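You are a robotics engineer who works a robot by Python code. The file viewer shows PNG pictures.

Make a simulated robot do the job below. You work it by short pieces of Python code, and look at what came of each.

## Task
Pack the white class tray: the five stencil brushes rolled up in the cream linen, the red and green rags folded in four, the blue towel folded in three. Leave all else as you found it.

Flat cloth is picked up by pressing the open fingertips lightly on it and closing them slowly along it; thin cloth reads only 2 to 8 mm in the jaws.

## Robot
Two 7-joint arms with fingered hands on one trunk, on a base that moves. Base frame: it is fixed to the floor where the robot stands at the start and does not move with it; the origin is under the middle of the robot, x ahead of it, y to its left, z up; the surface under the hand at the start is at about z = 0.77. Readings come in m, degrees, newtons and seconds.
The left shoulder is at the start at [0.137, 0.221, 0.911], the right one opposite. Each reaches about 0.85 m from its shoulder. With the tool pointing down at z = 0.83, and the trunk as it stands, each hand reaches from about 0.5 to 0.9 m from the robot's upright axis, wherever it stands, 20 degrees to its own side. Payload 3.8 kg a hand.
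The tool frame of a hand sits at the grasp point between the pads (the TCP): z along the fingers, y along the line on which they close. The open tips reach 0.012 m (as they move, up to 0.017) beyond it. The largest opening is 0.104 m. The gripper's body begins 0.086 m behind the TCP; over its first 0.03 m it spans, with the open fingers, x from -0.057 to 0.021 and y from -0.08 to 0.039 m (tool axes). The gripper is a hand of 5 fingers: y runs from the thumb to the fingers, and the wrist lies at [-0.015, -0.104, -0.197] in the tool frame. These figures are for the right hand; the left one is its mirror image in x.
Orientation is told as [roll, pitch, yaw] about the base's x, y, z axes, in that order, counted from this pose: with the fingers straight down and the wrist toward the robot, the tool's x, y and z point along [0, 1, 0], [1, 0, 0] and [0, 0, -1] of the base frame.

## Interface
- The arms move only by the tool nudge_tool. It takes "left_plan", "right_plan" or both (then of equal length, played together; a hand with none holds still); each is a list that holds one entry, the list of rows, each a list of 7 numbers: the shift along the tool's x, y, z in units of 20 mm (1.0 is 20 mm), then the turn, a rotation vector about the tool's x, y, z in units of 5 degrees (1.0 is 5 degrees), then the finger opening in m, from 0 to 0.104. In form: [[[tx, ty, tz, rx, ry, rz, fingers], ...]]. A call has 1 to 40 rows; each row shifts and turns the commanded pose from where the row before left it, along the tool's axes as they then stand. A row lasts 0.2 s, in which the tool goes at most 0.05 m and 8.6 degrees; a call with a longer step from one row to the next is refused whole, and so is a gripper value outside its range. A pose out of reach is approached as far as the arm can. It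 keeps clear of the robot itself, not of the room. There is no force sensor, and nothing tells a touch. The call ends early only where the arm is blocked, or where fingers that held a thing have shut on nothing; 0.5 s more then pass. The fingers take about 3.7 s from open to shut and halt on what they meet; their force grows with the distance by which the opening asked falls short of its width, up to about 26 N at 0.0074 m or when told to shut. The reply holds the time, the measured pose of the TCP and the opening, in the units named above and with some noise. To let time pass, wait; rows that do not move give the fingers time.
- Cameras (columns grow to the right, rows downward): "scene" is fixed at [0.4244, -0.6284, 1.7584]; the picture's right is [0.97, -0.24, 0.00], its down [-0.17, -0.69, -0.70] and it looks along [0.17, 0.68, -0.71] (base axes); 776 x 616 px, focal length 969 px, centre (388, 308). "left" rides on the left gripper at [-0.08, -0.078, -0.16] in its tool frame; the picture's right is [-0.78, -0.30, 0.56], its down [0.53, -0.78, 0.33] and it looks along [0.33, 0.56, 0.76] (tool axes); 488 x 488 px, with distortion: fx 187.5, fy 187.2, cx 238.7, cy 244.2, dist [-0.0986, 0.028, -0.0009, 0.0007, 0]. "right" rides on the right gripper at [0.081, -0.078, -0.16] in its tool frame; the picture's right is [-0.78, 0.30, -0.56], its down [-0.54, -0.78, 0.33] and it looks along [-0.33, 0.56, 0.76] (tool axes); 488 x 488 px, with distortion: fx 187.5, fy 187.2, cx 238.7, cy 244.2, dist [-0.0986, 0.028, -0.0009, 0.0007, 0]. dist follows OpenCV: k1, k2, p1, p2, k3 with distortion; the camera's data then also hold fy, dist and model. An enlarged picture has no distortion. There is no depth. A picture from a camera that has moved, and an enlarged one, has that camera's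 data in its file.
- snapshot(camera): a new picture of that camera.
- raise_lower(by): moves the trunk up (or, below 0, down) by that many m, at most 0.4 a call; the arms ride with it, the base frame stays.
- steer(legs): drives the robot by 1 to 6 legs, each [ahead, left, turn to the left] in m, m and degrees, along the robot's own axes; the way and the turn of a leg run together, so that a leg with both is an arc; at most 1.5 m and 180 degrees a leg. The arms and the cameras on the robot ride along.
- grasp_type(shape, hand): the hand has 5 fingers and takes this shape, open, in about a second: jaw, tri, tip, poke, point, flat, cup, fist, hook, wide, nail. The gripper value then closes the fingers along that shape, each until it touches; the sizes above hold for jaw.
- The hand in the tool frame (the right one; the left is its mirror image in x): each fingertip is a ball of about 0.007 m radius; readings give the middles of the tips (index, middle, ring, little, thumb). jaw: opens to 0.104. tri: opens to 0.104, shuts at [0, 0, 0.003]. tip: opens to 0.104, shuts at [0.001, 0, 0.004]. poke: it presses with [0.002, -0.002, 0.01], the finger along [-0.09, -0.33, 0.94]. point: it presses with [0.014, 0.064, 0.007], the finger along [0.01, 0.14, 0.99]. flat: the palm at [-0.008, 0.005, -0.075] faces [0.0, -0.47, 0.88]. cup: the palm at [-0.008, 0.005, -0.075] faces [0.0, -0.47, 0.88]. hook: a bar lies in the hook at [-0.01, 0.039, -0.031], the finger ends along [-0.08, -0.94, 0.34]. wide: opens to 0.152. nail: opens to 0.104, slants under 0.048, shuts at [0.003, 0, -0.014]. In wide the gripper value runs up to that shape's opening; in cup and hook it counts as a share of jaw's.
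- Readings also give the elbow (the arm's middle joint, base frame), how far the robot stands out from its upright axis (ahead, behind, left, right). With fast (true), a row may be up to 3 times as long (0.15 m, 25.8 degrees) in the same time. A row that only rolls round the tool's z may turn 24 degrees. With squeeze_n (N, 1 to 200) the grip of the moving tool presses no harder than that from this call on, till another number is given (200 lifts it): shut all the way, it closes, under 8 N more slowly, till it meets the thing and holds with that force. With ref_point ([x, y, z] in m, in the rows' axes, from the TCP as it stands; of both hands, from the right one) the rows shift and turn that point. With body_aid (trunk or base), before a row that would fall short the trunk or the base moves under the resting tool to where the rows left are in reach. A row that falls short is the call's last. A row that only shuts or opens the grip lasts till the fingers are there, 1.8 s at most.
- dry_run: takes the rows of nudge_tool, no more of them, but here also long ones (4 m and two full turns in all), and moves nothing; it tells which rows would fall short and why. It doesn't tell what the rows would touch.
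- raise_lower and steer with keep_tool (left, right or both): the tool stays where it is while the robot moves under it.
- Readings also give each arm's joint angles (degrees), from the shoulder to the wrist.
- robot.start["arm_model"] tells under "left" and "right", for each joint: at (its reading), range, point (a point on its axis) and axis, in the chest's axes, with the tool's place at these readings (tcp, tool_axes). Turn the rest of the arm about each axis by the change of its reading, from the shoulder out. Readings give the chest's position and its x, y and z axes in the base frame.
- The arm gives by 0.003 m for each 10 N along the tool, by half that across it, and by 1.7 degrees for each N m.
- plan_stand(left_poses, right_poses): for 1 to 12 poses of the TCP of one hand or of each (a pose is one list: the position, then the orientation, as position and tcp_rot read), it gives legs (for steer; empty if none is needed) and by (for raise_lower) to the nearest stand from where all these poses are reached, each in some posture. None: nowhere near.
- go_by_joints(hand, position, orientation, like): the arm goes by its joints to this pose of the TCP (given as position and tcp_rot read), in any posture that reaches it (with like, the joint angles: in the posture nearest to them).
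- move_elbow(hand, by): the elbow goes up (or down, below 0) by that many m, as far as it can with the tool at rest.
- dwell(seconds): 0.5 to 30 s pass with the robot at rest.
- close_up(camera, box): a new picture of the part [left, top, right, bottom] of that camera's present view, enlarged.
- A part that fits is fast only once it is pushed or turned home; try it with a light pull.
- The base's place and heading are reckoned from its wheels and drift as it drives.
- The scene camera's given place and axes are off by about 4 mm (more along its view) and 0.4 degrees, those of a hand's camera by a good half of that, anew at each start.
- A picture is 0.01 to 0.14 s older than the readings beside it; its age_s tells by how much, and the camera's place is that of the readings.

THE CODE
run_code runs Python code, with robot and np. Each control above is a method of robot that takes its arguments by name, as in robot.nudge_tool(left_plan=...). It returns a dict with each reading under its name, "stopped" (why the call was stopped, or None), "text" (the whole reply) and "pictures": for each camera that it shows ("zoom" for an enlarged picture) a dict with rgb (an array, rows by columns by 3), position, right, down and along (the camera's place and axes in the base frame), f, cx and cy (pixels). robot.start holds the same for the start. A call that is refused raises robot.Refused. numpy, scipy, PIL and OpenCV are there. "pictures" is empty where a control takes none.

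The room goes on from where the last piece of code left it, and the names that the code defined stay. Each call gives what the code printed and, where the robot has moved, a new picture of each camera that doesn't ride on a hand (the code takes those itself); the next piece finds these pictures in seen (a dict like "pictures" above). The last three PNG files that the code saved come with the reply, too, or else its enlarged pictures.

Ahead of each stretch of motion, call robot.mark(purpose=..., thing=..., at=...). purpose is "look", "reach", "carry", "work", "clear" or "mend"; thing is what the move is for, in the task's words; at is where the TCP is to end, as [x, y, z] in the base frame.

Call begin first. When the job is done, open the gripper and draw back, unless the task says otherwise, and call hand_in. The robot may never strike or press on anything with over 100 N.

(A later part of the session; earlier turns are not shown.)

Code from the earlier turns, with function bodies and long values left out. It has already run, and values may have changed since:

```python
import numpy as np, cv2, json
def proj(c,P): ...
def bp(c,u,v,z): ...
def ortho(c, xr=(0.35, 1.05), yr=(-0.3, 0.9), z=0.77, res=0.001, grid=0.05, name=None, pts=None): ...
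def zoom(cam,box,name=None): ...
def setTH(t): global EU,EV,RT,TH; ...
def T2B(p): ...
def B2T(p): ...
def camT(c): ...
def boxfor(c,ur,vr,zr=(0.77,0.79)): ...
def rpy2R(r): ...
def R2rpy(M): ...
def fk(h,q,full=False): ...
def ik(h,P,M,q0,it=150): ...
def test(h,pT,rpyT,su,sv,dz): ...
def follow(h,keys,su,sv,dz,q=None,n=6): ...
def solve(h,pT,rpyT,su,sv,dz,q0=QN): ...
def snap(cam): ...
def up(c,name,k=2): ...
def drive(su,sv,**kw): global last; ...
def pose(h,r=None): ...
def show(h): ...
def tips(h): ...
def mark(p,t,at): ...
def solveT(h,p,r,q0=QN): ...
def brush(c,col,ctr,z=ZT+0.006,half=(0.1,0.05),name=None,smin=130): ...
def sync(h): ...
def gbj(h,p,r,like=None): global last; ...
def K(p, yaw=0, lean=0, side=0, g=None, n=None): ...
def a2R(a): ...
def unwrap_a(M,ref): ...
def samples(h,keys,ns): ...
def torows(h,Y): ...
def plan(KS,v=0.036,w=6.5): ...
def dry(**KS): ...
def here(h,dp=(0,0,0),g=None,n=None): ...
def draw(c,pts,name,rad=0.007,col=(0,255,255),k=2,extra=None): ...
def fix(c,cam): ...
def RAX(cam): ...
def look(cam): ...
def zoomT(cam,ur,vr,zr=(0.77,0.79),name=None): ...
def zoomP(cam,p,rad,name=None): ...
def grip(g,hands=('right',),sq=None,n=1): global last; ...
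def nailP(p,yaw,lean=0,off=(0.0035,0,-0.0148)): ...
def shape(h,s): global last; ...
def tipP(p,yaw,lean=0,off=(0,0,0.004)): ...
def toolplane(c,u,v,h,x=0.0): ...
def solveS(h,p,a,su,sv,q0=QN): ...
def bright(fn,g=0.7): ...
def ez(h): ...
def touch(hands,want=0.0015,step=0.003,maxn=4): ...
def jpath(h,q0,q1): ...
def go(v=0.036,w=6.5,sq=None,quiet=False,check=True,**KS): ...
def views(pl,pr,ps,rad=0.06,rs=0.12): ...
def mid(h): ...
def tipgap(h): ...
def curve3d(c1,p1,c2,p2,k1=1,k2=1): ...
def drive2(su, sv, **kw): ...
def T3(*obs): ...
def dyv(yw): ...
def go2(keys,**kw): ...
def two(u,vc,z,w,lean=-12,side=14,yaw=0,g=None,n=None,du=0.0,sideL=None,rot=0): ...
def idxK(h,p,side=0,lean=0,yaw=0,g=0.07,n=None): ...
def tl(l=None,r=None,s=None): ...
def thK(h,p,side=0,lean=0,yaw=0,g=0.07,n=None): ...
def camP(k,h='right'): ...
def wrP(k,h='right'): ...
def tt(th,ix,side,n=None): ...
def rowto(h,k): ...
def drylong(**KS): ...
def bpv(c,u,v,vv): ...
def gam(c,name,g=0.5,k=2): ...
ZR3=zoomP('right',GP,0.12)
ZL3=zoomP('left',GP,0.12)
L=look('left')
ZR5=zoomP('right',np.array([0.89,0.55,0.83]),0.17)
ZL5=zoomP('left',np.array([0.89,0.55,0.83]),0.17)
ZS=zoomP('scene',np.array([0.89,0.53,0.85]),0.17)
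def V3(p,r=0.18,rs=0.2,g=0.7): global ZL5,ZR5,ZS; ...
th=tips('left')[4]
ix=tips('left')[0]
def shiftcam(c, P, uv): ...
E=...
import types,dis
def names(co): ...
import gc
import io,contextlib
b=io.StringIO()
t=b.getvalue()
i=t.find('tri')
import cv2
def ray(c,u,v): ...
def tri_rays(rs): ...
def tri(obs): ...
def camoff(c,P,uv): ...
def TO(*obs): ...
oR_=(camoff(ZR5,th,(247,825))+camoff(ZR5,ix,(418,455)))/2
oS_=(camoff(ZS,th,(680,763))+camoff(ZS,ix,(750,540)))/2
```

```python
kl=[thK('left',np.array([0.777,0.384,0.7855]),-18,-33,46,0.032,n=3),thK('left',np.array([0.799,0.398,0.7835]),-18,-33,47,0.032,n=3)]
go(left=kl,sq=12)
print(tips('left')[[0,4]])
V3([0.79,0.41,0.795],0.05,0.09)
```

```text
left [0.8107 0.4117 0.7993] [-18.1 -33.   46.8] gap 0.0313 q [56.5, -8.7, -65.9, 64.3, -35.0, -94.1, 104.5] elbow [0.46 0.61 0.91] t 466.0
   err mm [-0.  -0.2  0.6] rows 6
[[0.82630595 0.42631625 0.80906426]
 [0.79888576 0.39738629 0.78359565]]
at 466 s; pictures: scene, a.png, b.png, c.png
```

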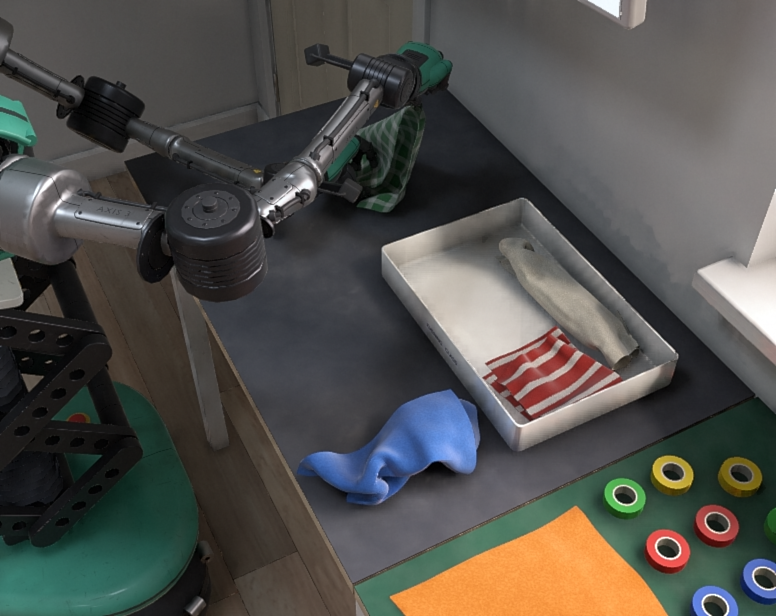

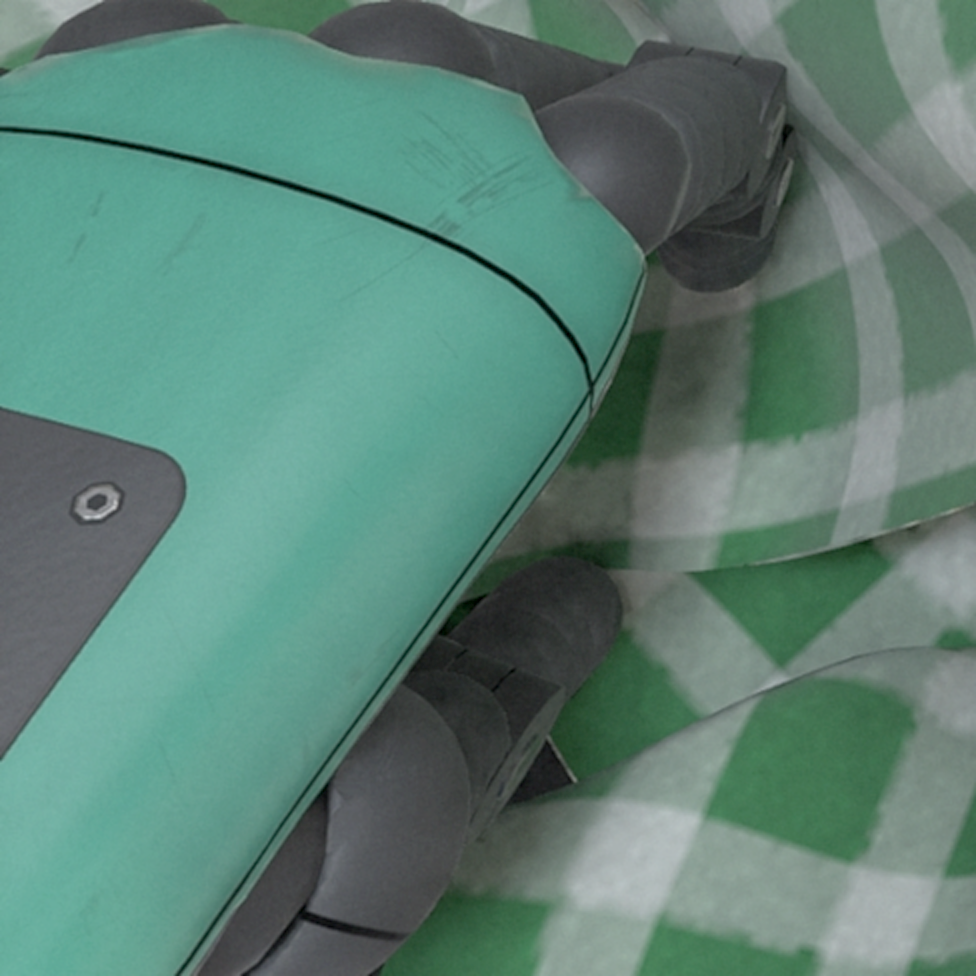

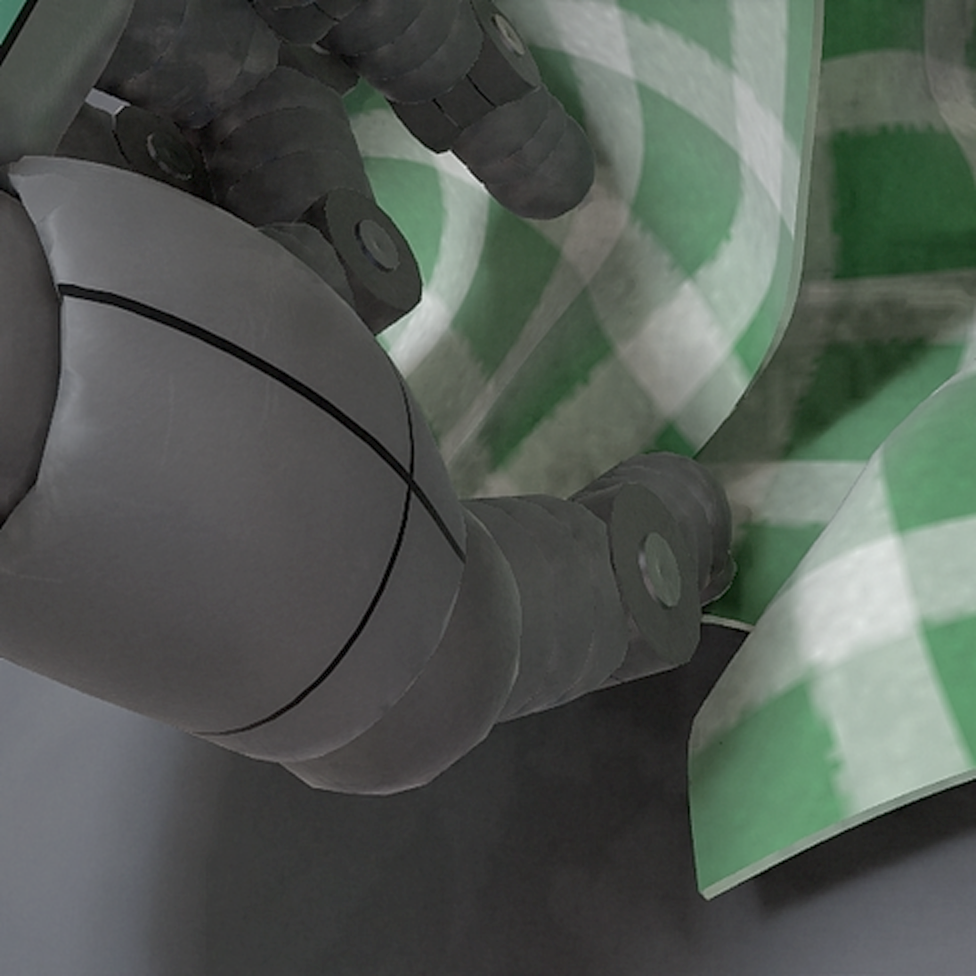

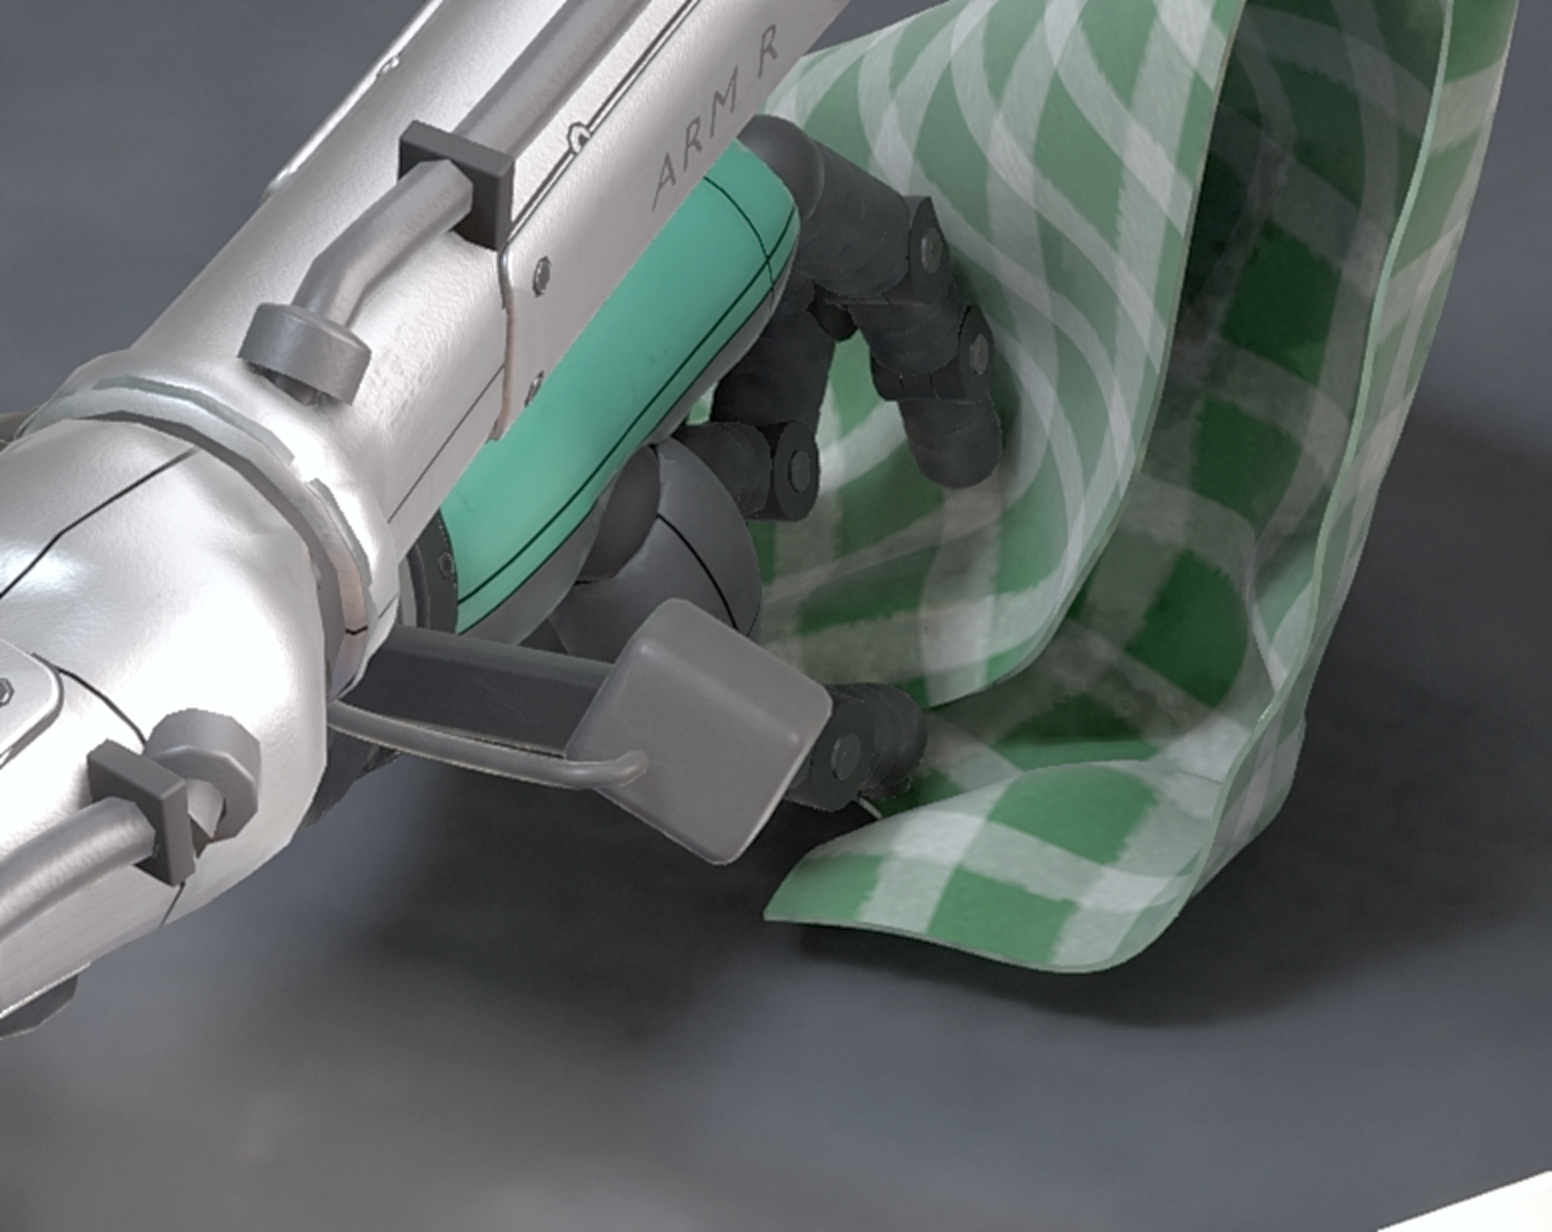

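```python
th=tips('left')[4]; ix=tips('left')[0]
print(camoff(ZR5,th,(568,612)),camoff(ZR5,ix,(715,238)),camoff(ZS,ix,(957,445)),camoff(ZS,th,(882,735)))
oR_=(camoff(ZR5,th,(568,612))+camoff(ZR5,ix,(715,238)))/2; oS_=camoff(ZS,ix,(957,445))
for nm,l,r,s in [('s2a',(697,455),(630,570),(925,708)),('s2b',(752,385),(716,570),(1003,683)),('s3a',(795,262),(832,548),(1078,590)),('x2',(680,345),(680,485),(960,635)),('x2,2',(605,215),(715,300),(965,505)),('low',(745,628),(575,785),(880,818)),('lowx',(790,490),(640,600),None),('F',(705,898),None,(764,917))]:
    print(nm,TO((ZL5,l,0),(ZR5,r,oR_),(ZS,s,oS_)))
print(th)
```

```text
[0.00611366 0.00118618 0.00218348] [0.00814304 0.00232321 0.00428956] [0.00050059 0.00303054 0.00390837] [-8.87450002e-05  2.46113557e-03  2.74193414e-03]
s2a (array([0.807 , 0.3989, 0.7854]), array([0.0009, 0.0004, 0.0008]))
s2b (array([0.8143, 0.3923, 0.7912]), array([0.0016, 0.0009, 0.0024]))
s3a (array([0.8211, 0.3843, 0.8073]), array([0.0039, 0.0019, 0.0056]))
x2 (array([0.8143, 0.403 , 0.7935]), array([0.0005, 0.0006, 0.0009]))
x2,2 (array([0.8249, 0.4204, 0.8013]), array([0.0011, 0.0005, 0.001 ]))
low (array([0.7907, 0.3799, 0.7847]), array([0.0018, 0.002 , 0.0008]))
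lowx (array([0.8129, 0.3976, 0.7715]), array([0.0018, 0.0018]))
F (array([0.762 , 0.3607, 0.7918]), array([0.0003, 0.0003]))
[0.79888576 0.39738629 0.78359565]
at 466 s; pictures: none, as the robot has not moved
```

```python
mark('mend','green rag',[0.80,0.40,0.80])
kl=[thK('left',np.array([0.788,0.384,0.7835]),-16,-36,52,0.03,n=2),thK('left',np.array([0.786,0.380,0.7835]),-15,-37,55,0.03,n=2)]
ks=[K([0.842,0.339,0.975],yaw=35,lean=-22,side=8,g=0,n=2),K([0.842,0.341,0.992],yaw=35,lean=-22,side=8,g=0,n=2)]
print(solveT('left',kl[1]['p'],kl[1]['a'],np.array([56.5, -8.7, -65.9, 64.3, -35.0, -94.1, 104.5])), wrP(kl[1],'left'),camP(kl[1],'left'))
go(left=kl,right=ks,sq=12)
print(tips('left')[[0,4]])
V3([0.795,0.40,0.795],0.05,0.09)
```

```text
(array([  60.,  -23.,  -66.,   43.,  -39., -100.,  110.]), 0, 0, array([0.45, 0.54, 0.93])) [0.62905069 0.27136121 0.88563608] [0.72852423 0.2350605  0.89258403]
left [0.7945 0.3938 0.7992] [-14.9 -37.   55.1] gap 0.0292 q [63.2, -21.5, -72.0, 43.3, -30.6, -102.2, 112.0] elbow [0.46 0.55 0.94] t 467.3
   err mm [-0.2  0.1 -0.2] rows 4
right [0.8427 0.342  0.9919] [  8.  -22.1  35. ] gap 0.0 q [106.6, 50.5, -91.3, 88.9, 99.6, -33.3, 1.1] elbow [0.45 0.03 1.11] t 467.3
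   err mm [ 0.7  1.  -0.1] rows 4
[[0.80642105 0.40946901 0.80964098]
 [0.78488286 0.37999105 0.7826379 ]]
at 468 s; pictures: scene, a.png, b.png, c.png
```

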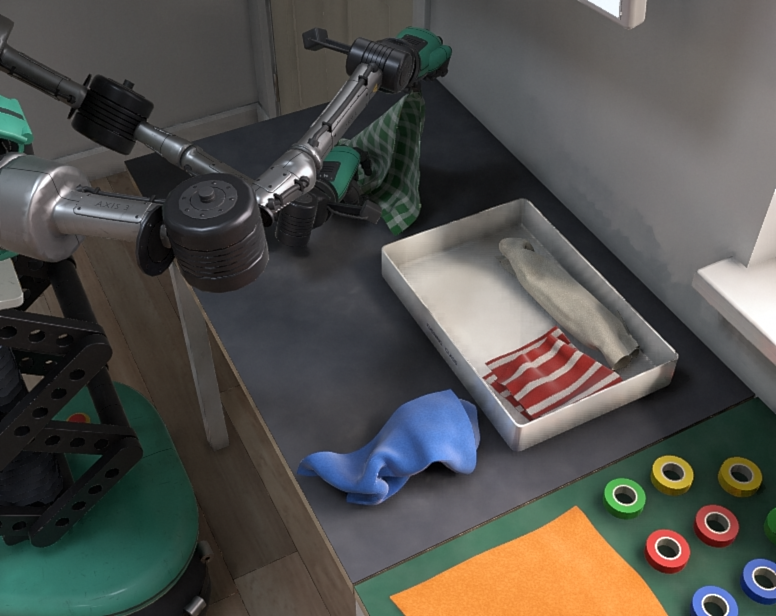

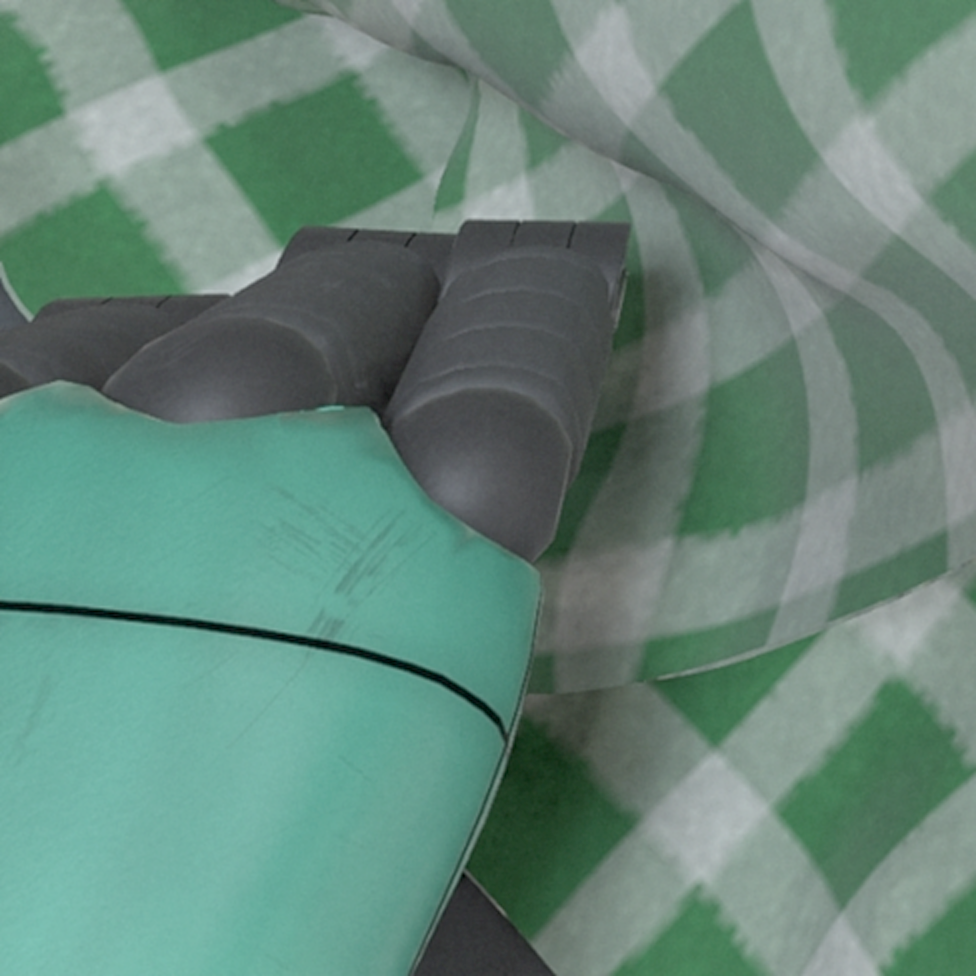

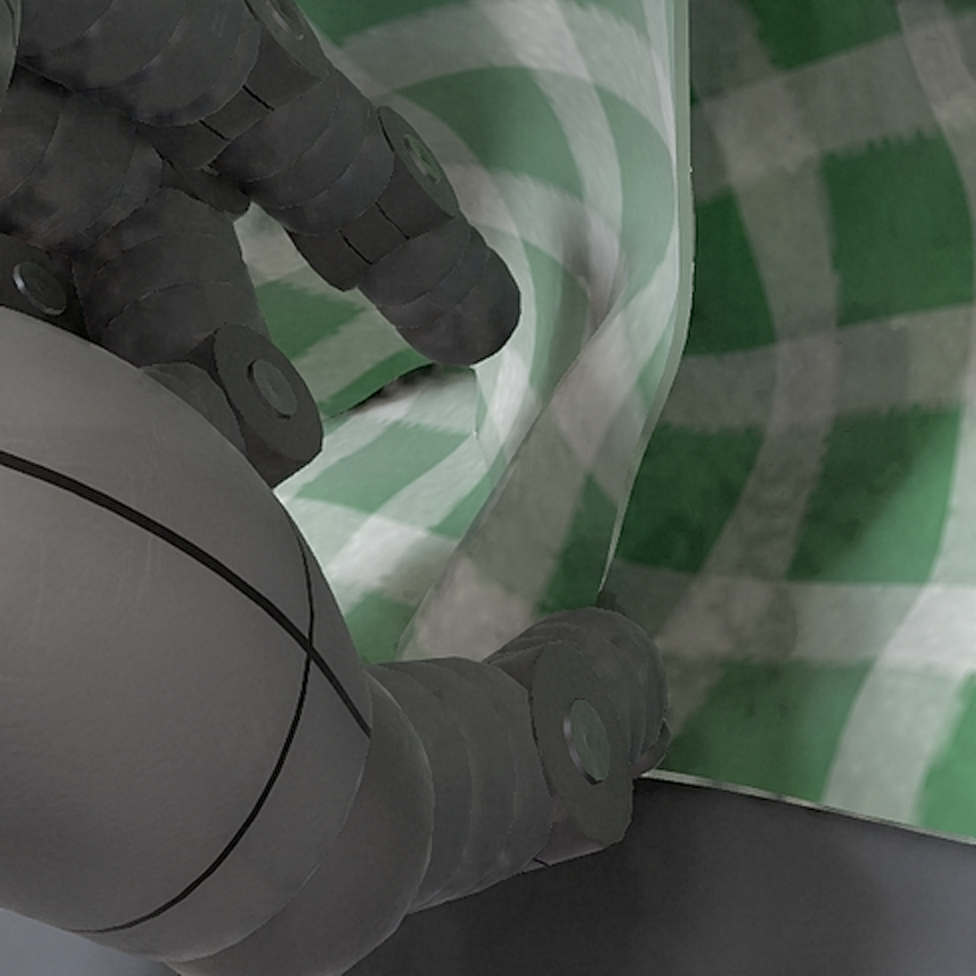

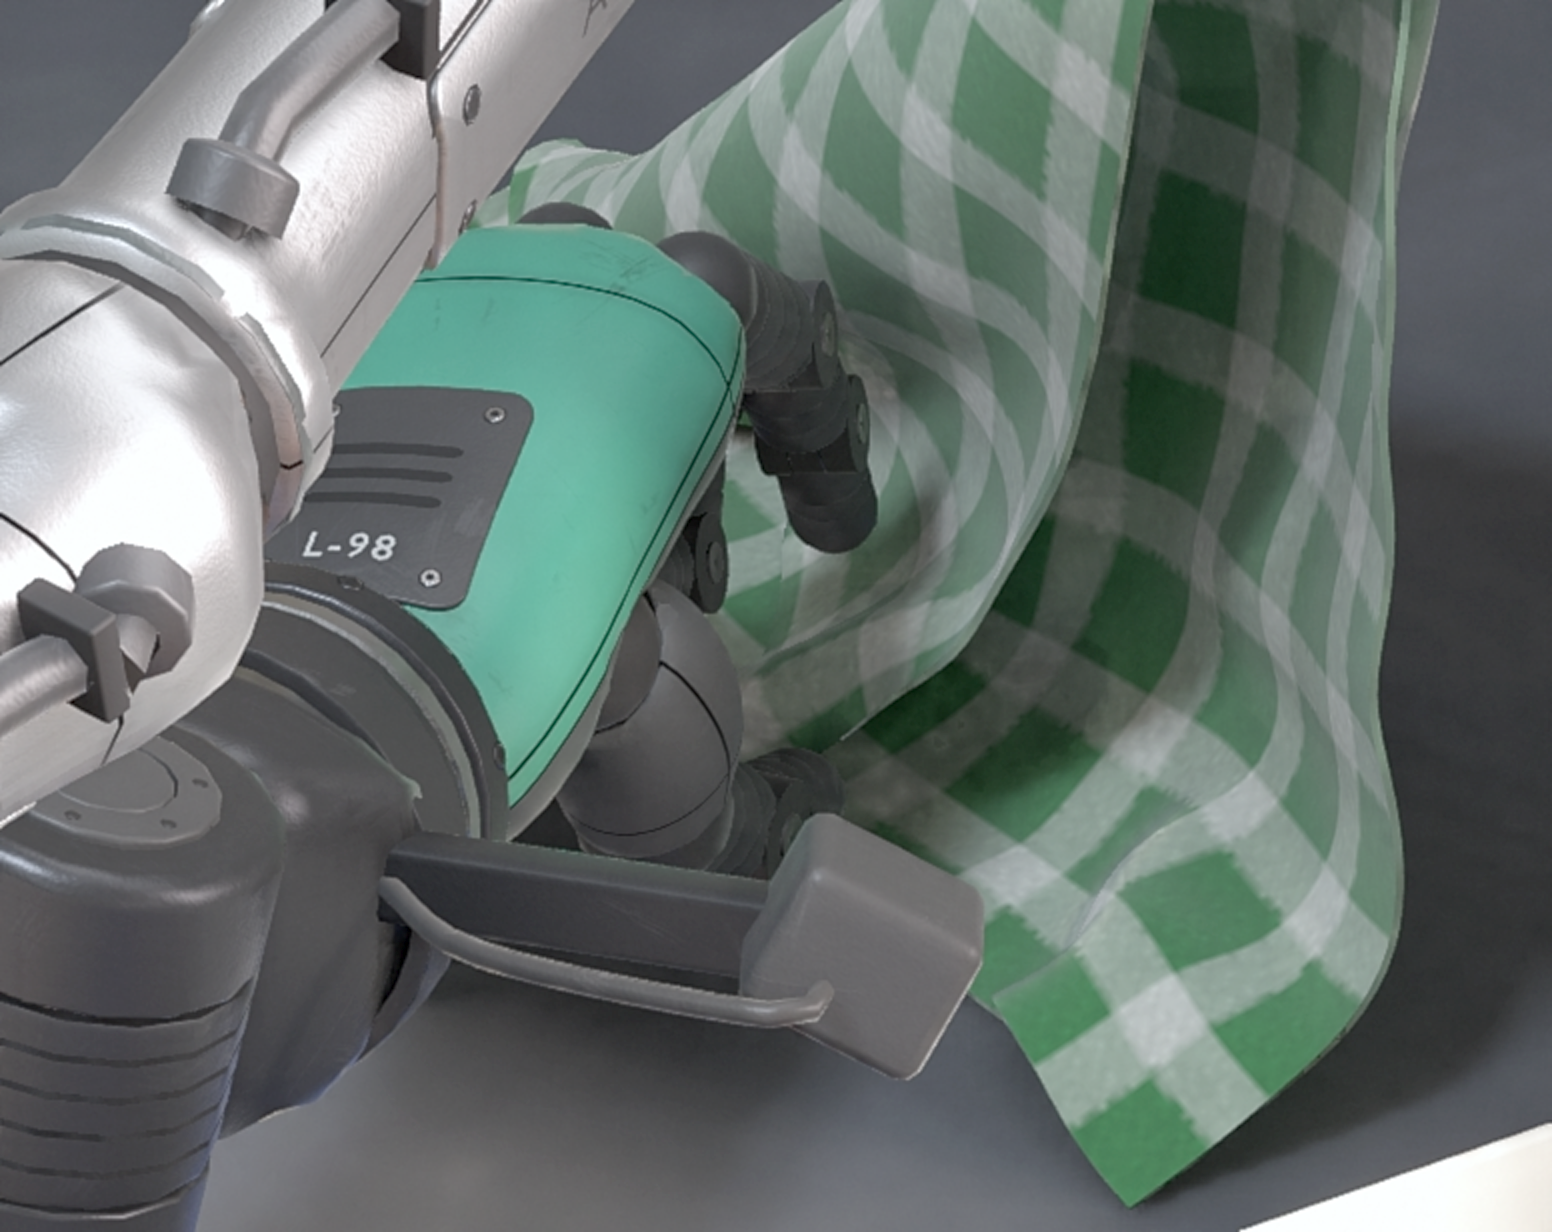

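```python
th=tips('left')[4]; ix=tips('left')[0]
oS_=camoff(ZS,ix,(832,507)); print(oS_)
for nm,l,r,s in [('s1b',(598,600),None,(795,755)),('s2a',(627,495),(555,693),(875,712)),('s2b',(657,420),(640,682),(935,672)),('s3a',(688,290),(768,646),(1003,580)),('x1',(490,610),None,(765,712)),('x2',(592,395),(620,590),(905,635)),('low',(825,808),None,None),('lowx',(880,620),(715,810),(1000,875))]:
    if sum(x is not None for x in (l,r,s))>1: print(nm,TO((ZL5,l,0),(ZR5,r,oR_),(ZS,s,oS_)))
print(th,ix, bp(ZL5,825/2,808/2,0.775),bp(ZL5,650/2,775/2,0.775))
```

```text
[-0.00085475  0.00234783  0.00227875]
s1b (array([0.7961, 0.398 , 0.7763]), array([0.002, 0.002]))
s2a (array([0.7971, 0.3771, 0.7976]), array([0.0002, 0.0002, 0.0002]))
s2b (array([0.8025, 0.3718, 0.8053]), array([0.0016, 0.0005, 0.002 ]))
s3a (array([0.8101, 0.3663, 0.8191]), array([0.0044, 0.0014, 0.0049]))
x1 (array([0.7879, 0.3972, 0.786 ]), array([0.0012, 0.0012]))
x2 (array([0.8036, 0.3821, 0.8054]), array([0.0019, 0.001 , 0.001 ]))
lowx (array([0.8083, 0.3594, 0.7784]), array([0.0028, 0.0027, 0.0017]))
[0.78488286 0.37999105 0.7826379 ] [0.80642105 0.40946901 0.80964098] [0.7887817  0.35482226 0.775     ] [0.78388164 0.3742258  0.775     ]
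at 468 s; pictures: none, as the robot has not moved
```

```python
mark('reach','green rag',[0.805,0.395,0.80])
kl=[thK('left',np.array([0.7945,0.3725,0.7835]),-17,-37,53,0.03,n=2),thK('left',np.array([0.807,0.388,0.784]),-17,-37,53,0.03,n=3)]
go(left=kl,sq=12)
print(tips('left')[[0,4]])
V3([0.80,0.395,0.795],0.05,0.09)
```

```text
left [0.816  0.4011 0.7999] [-17.2 -36.8  53.2] gap 0.0292 q [68.2, -17.1, -80.5, 45.8, -19.7, -99.5, 116.0] elbow [0.47 0.57 0.95] t 469.5
   err mm [-0.1 -0.4  0.1] rows 5
[[0.82853024 0.4163328  0.81030112]
 [0.80597002 0.38753516 0.78339866]]
at 470 s; pictures: scene, a.png, b.png, c.png
```

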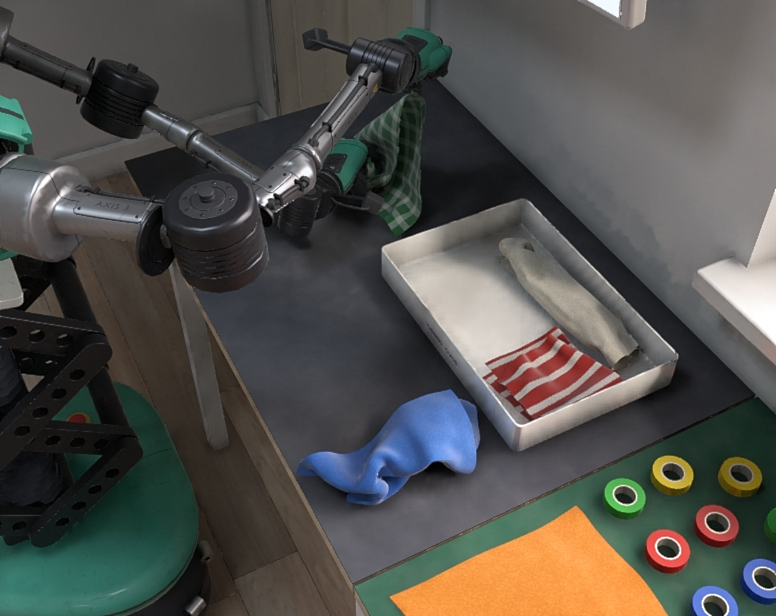

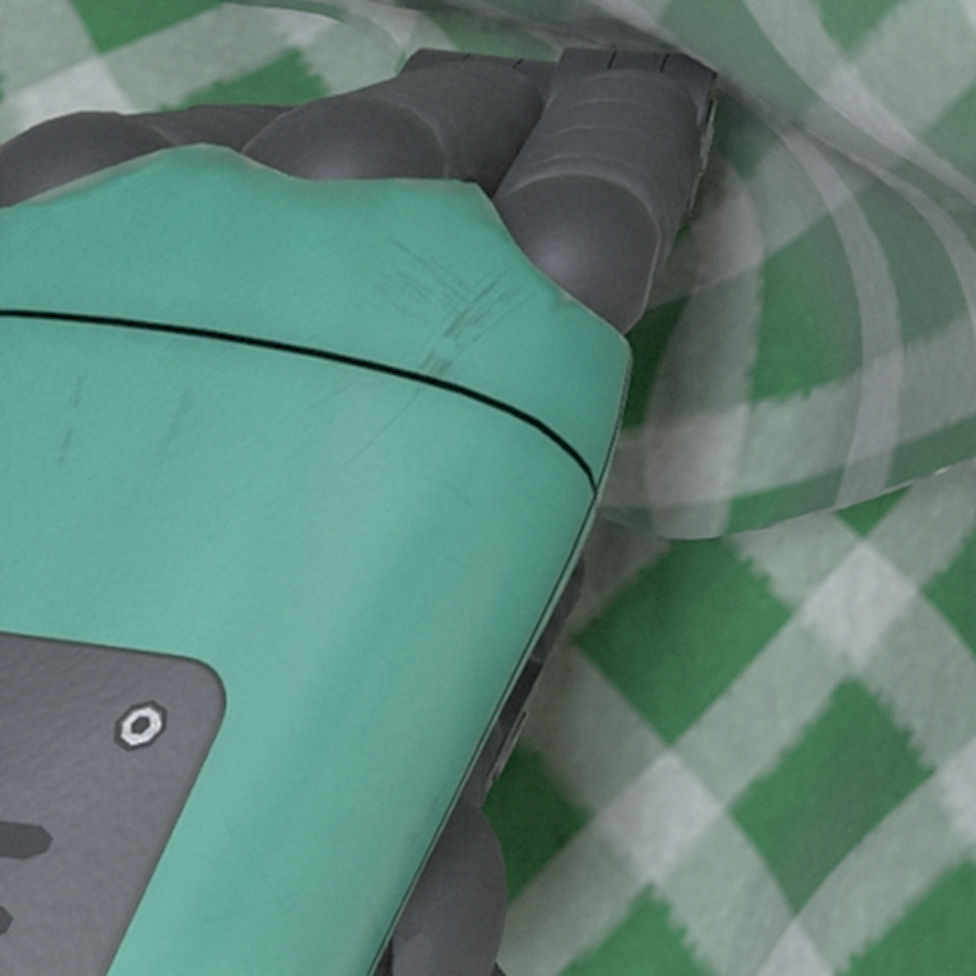

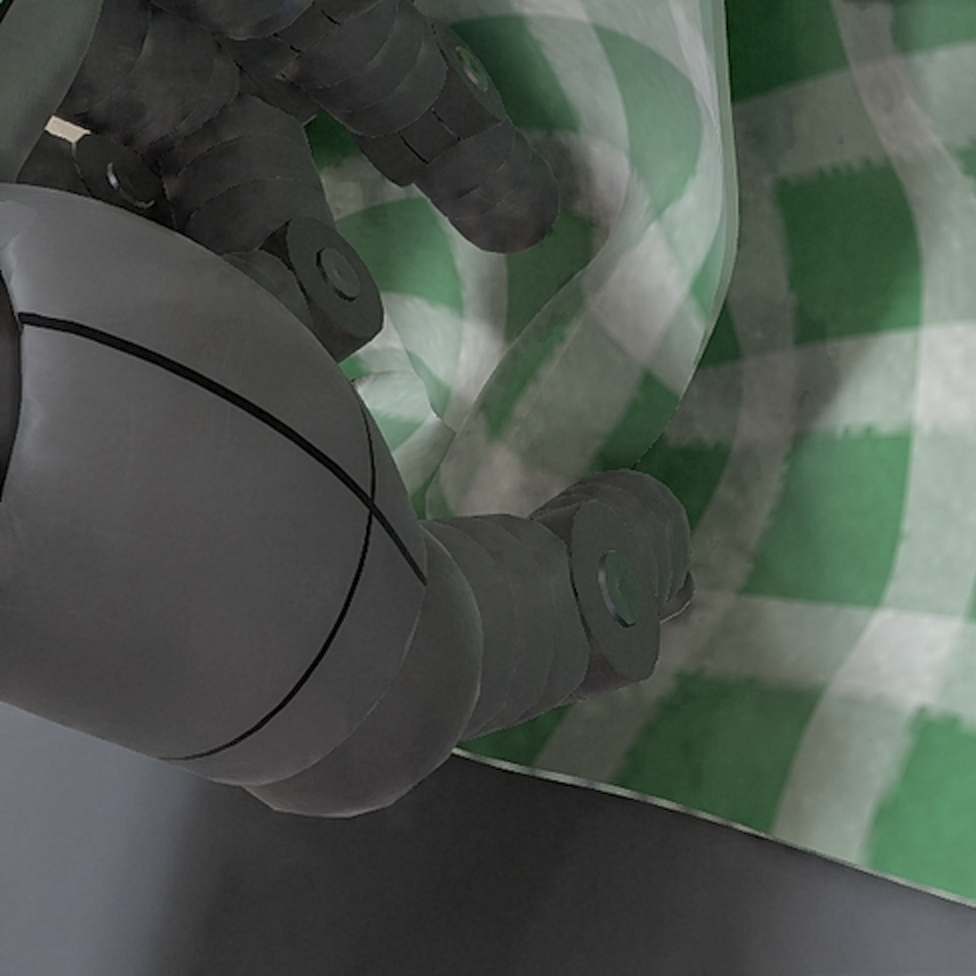

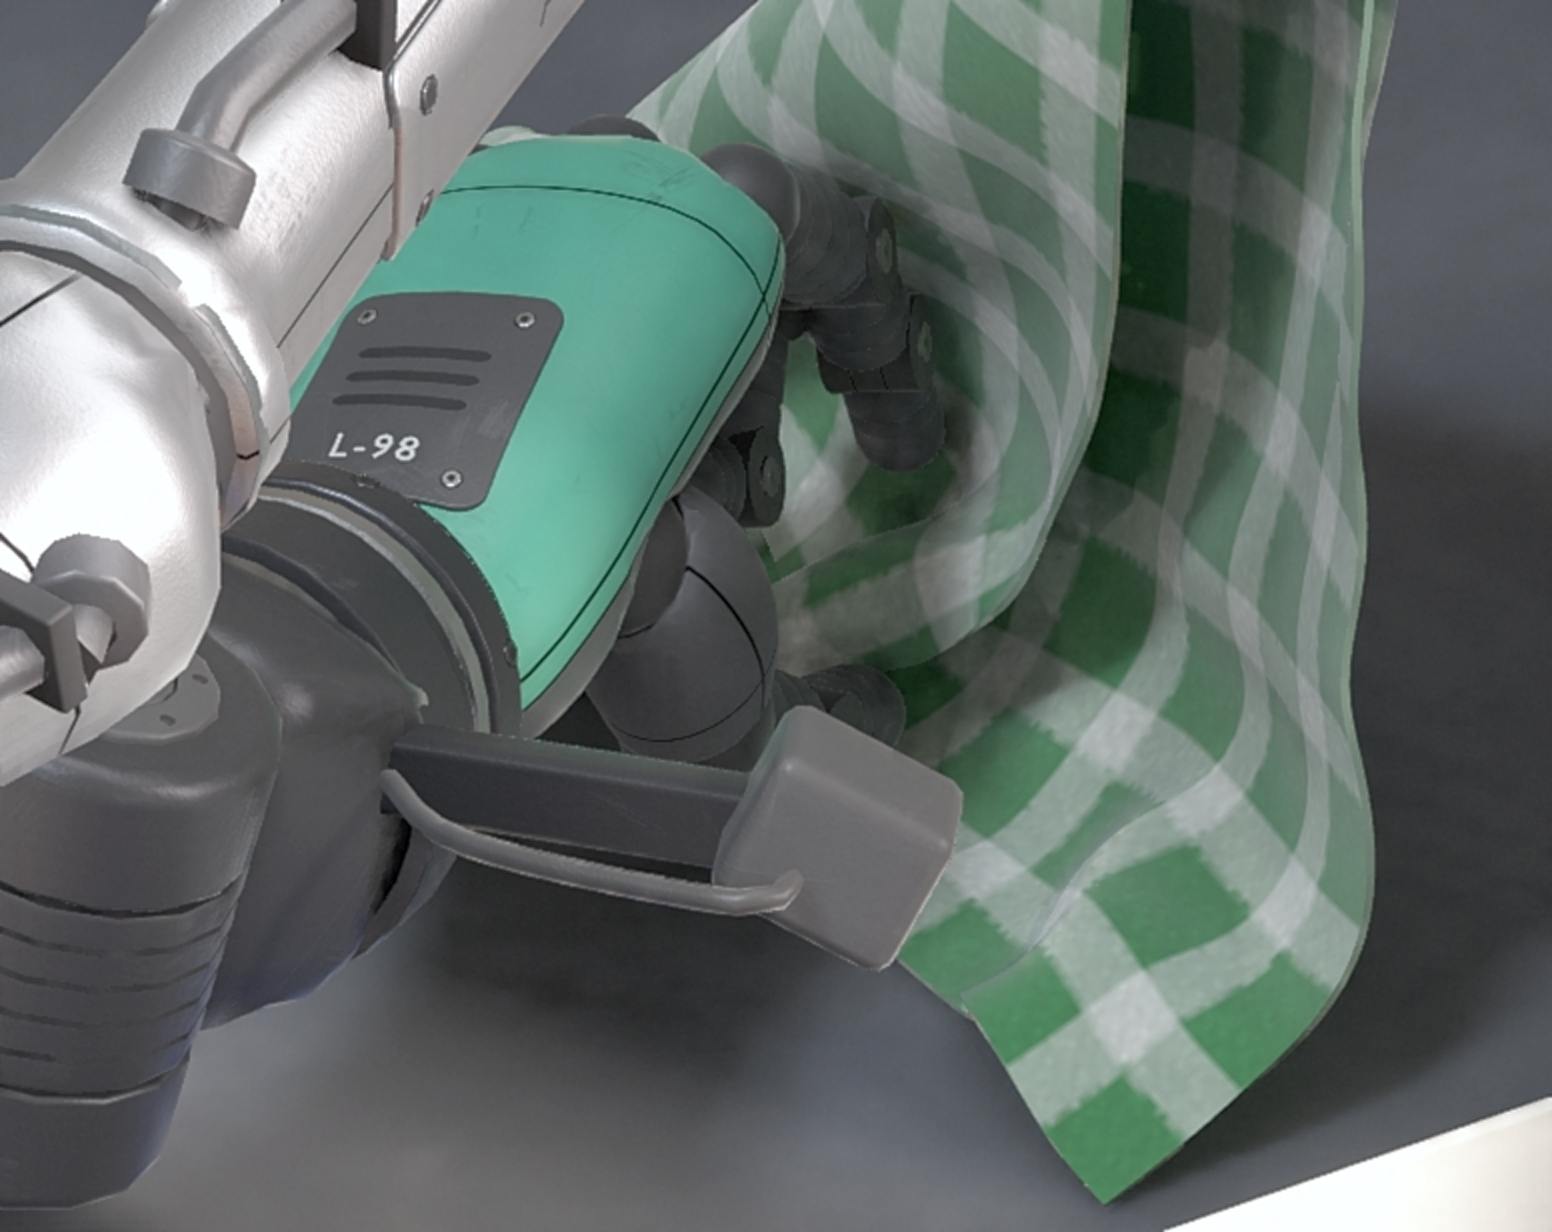

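```python
th=tips('left')[4]; ix=tips('left')[0]
oS_=camoff(ZS,ix,(897,425)); print(oS_, camoff(ZS,th,(862,712)))
for nm,l,r,s in [('s2a',(682,397),(675,538),(935,655)),('s2b',(706,338),(722,535),(985,618)),('x2',(648,285),(700,450),(955,570)),('green corner',(492,440),None,(808,610)),('g2',(583,310),(645,415),(915,555)),('valley g',(545,275),None,(895,495))]:
    if sum(x is not None for x in (l,r,s))>1: print(nm,TO((ZL5,l,0),(ZR5,r,oR_),(ZS,s,oS_)),TO((ZL5,l,0),(ZS,s,oS_)))
print(th,ix)
```

```text
[-0.00021454  0.00203457  0.00228689] [-0.0021731   0.00209682  0.00115087]
s2a (array([0.818 , 0.3812, 0.796 ]), array([0.0007, 0.0017, 0.0011])) (array([0.8172, 0.3814, 0.7959]), array([0.0003, 0.0003]))
s2b (array([0.8219, 0.3772, 0.8026]), array([0.0014, 0.0003, 0.0015])) (array([0.8298, 0.391 , 0.7918]), array([0.0003, 0.0003]))
x2 (array([0.8229, 0.3864, 0.8057]), array([0.0003, 0.0002, 0.0003])) (array([0.824 , 0.3885, 0.8042]), array([0.0001, 0.0001]))
green corner (array([0.8043, 0.3989, 0.7965]), array([0.0006, 0.0006])) (array([0.8043, 0.3989, 0.7965]), array([0.0006, 0.0006]))
g2 (array([0.8197, 0.394 , 0.8042]), array([0.0011, 0.0007, 0.0005])) (array([0.822 , 0.3991, 0.8005]), array([0.0006, 0.0006]))
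valley g (array([0.8278, 0.4158, 0.798 ]), array([0., 0.])) (array([0.8278, 0.4158, 0.798 ]), array([0., 0.]))
[0.80597002 0.38753516 0.78339866] [0.82853024 0.4163328  0.81030112]
at 470 s; pictures: none, as the robot has not moved
```

```python
kl=[thK('left',np.array([0.8055,0.3895,0.7835]),-15,-22,48,0.028,n=3),thK('left',np.array([0.809,0.3935,0.7845]),-15,-20,48,0.016,n=2),thK('left',np.array([0.812,0.397,0.7865]),-15,-20,48,0.0,n=3)]
print(wrP(kl[0],'left'),camP(kl[0],'left'),camP(kl[2],'left'))
go(left=kl,sq=12)
print(tips('left')[[0,4]])
V3([0.812,0.40,0.795],0.045,0.09)
```

```text
[0.65763027 0.32428712 0.92811353] [0.75251877 0.27677879 0.92775383] [0.75363315 0.27829745 0.93003838]
left [0.8155 0.4016 0.7919] [-15.1 -20.2  48.2] gap 0.0099 q [76.0, -7.2, -84.5, 59.5, 5.9, -96.5, 117.1] elbow [0.51 0.61 0.98] t 471.7
   err mm [-0.  -0.5  0.1] rows 8
[[0.82176378 0.40470789 0.79262992]
 [0.81101104 0.39496289 0.78754824]]
at 475 s; pictures: scene, a.png, b.png, c.png
```

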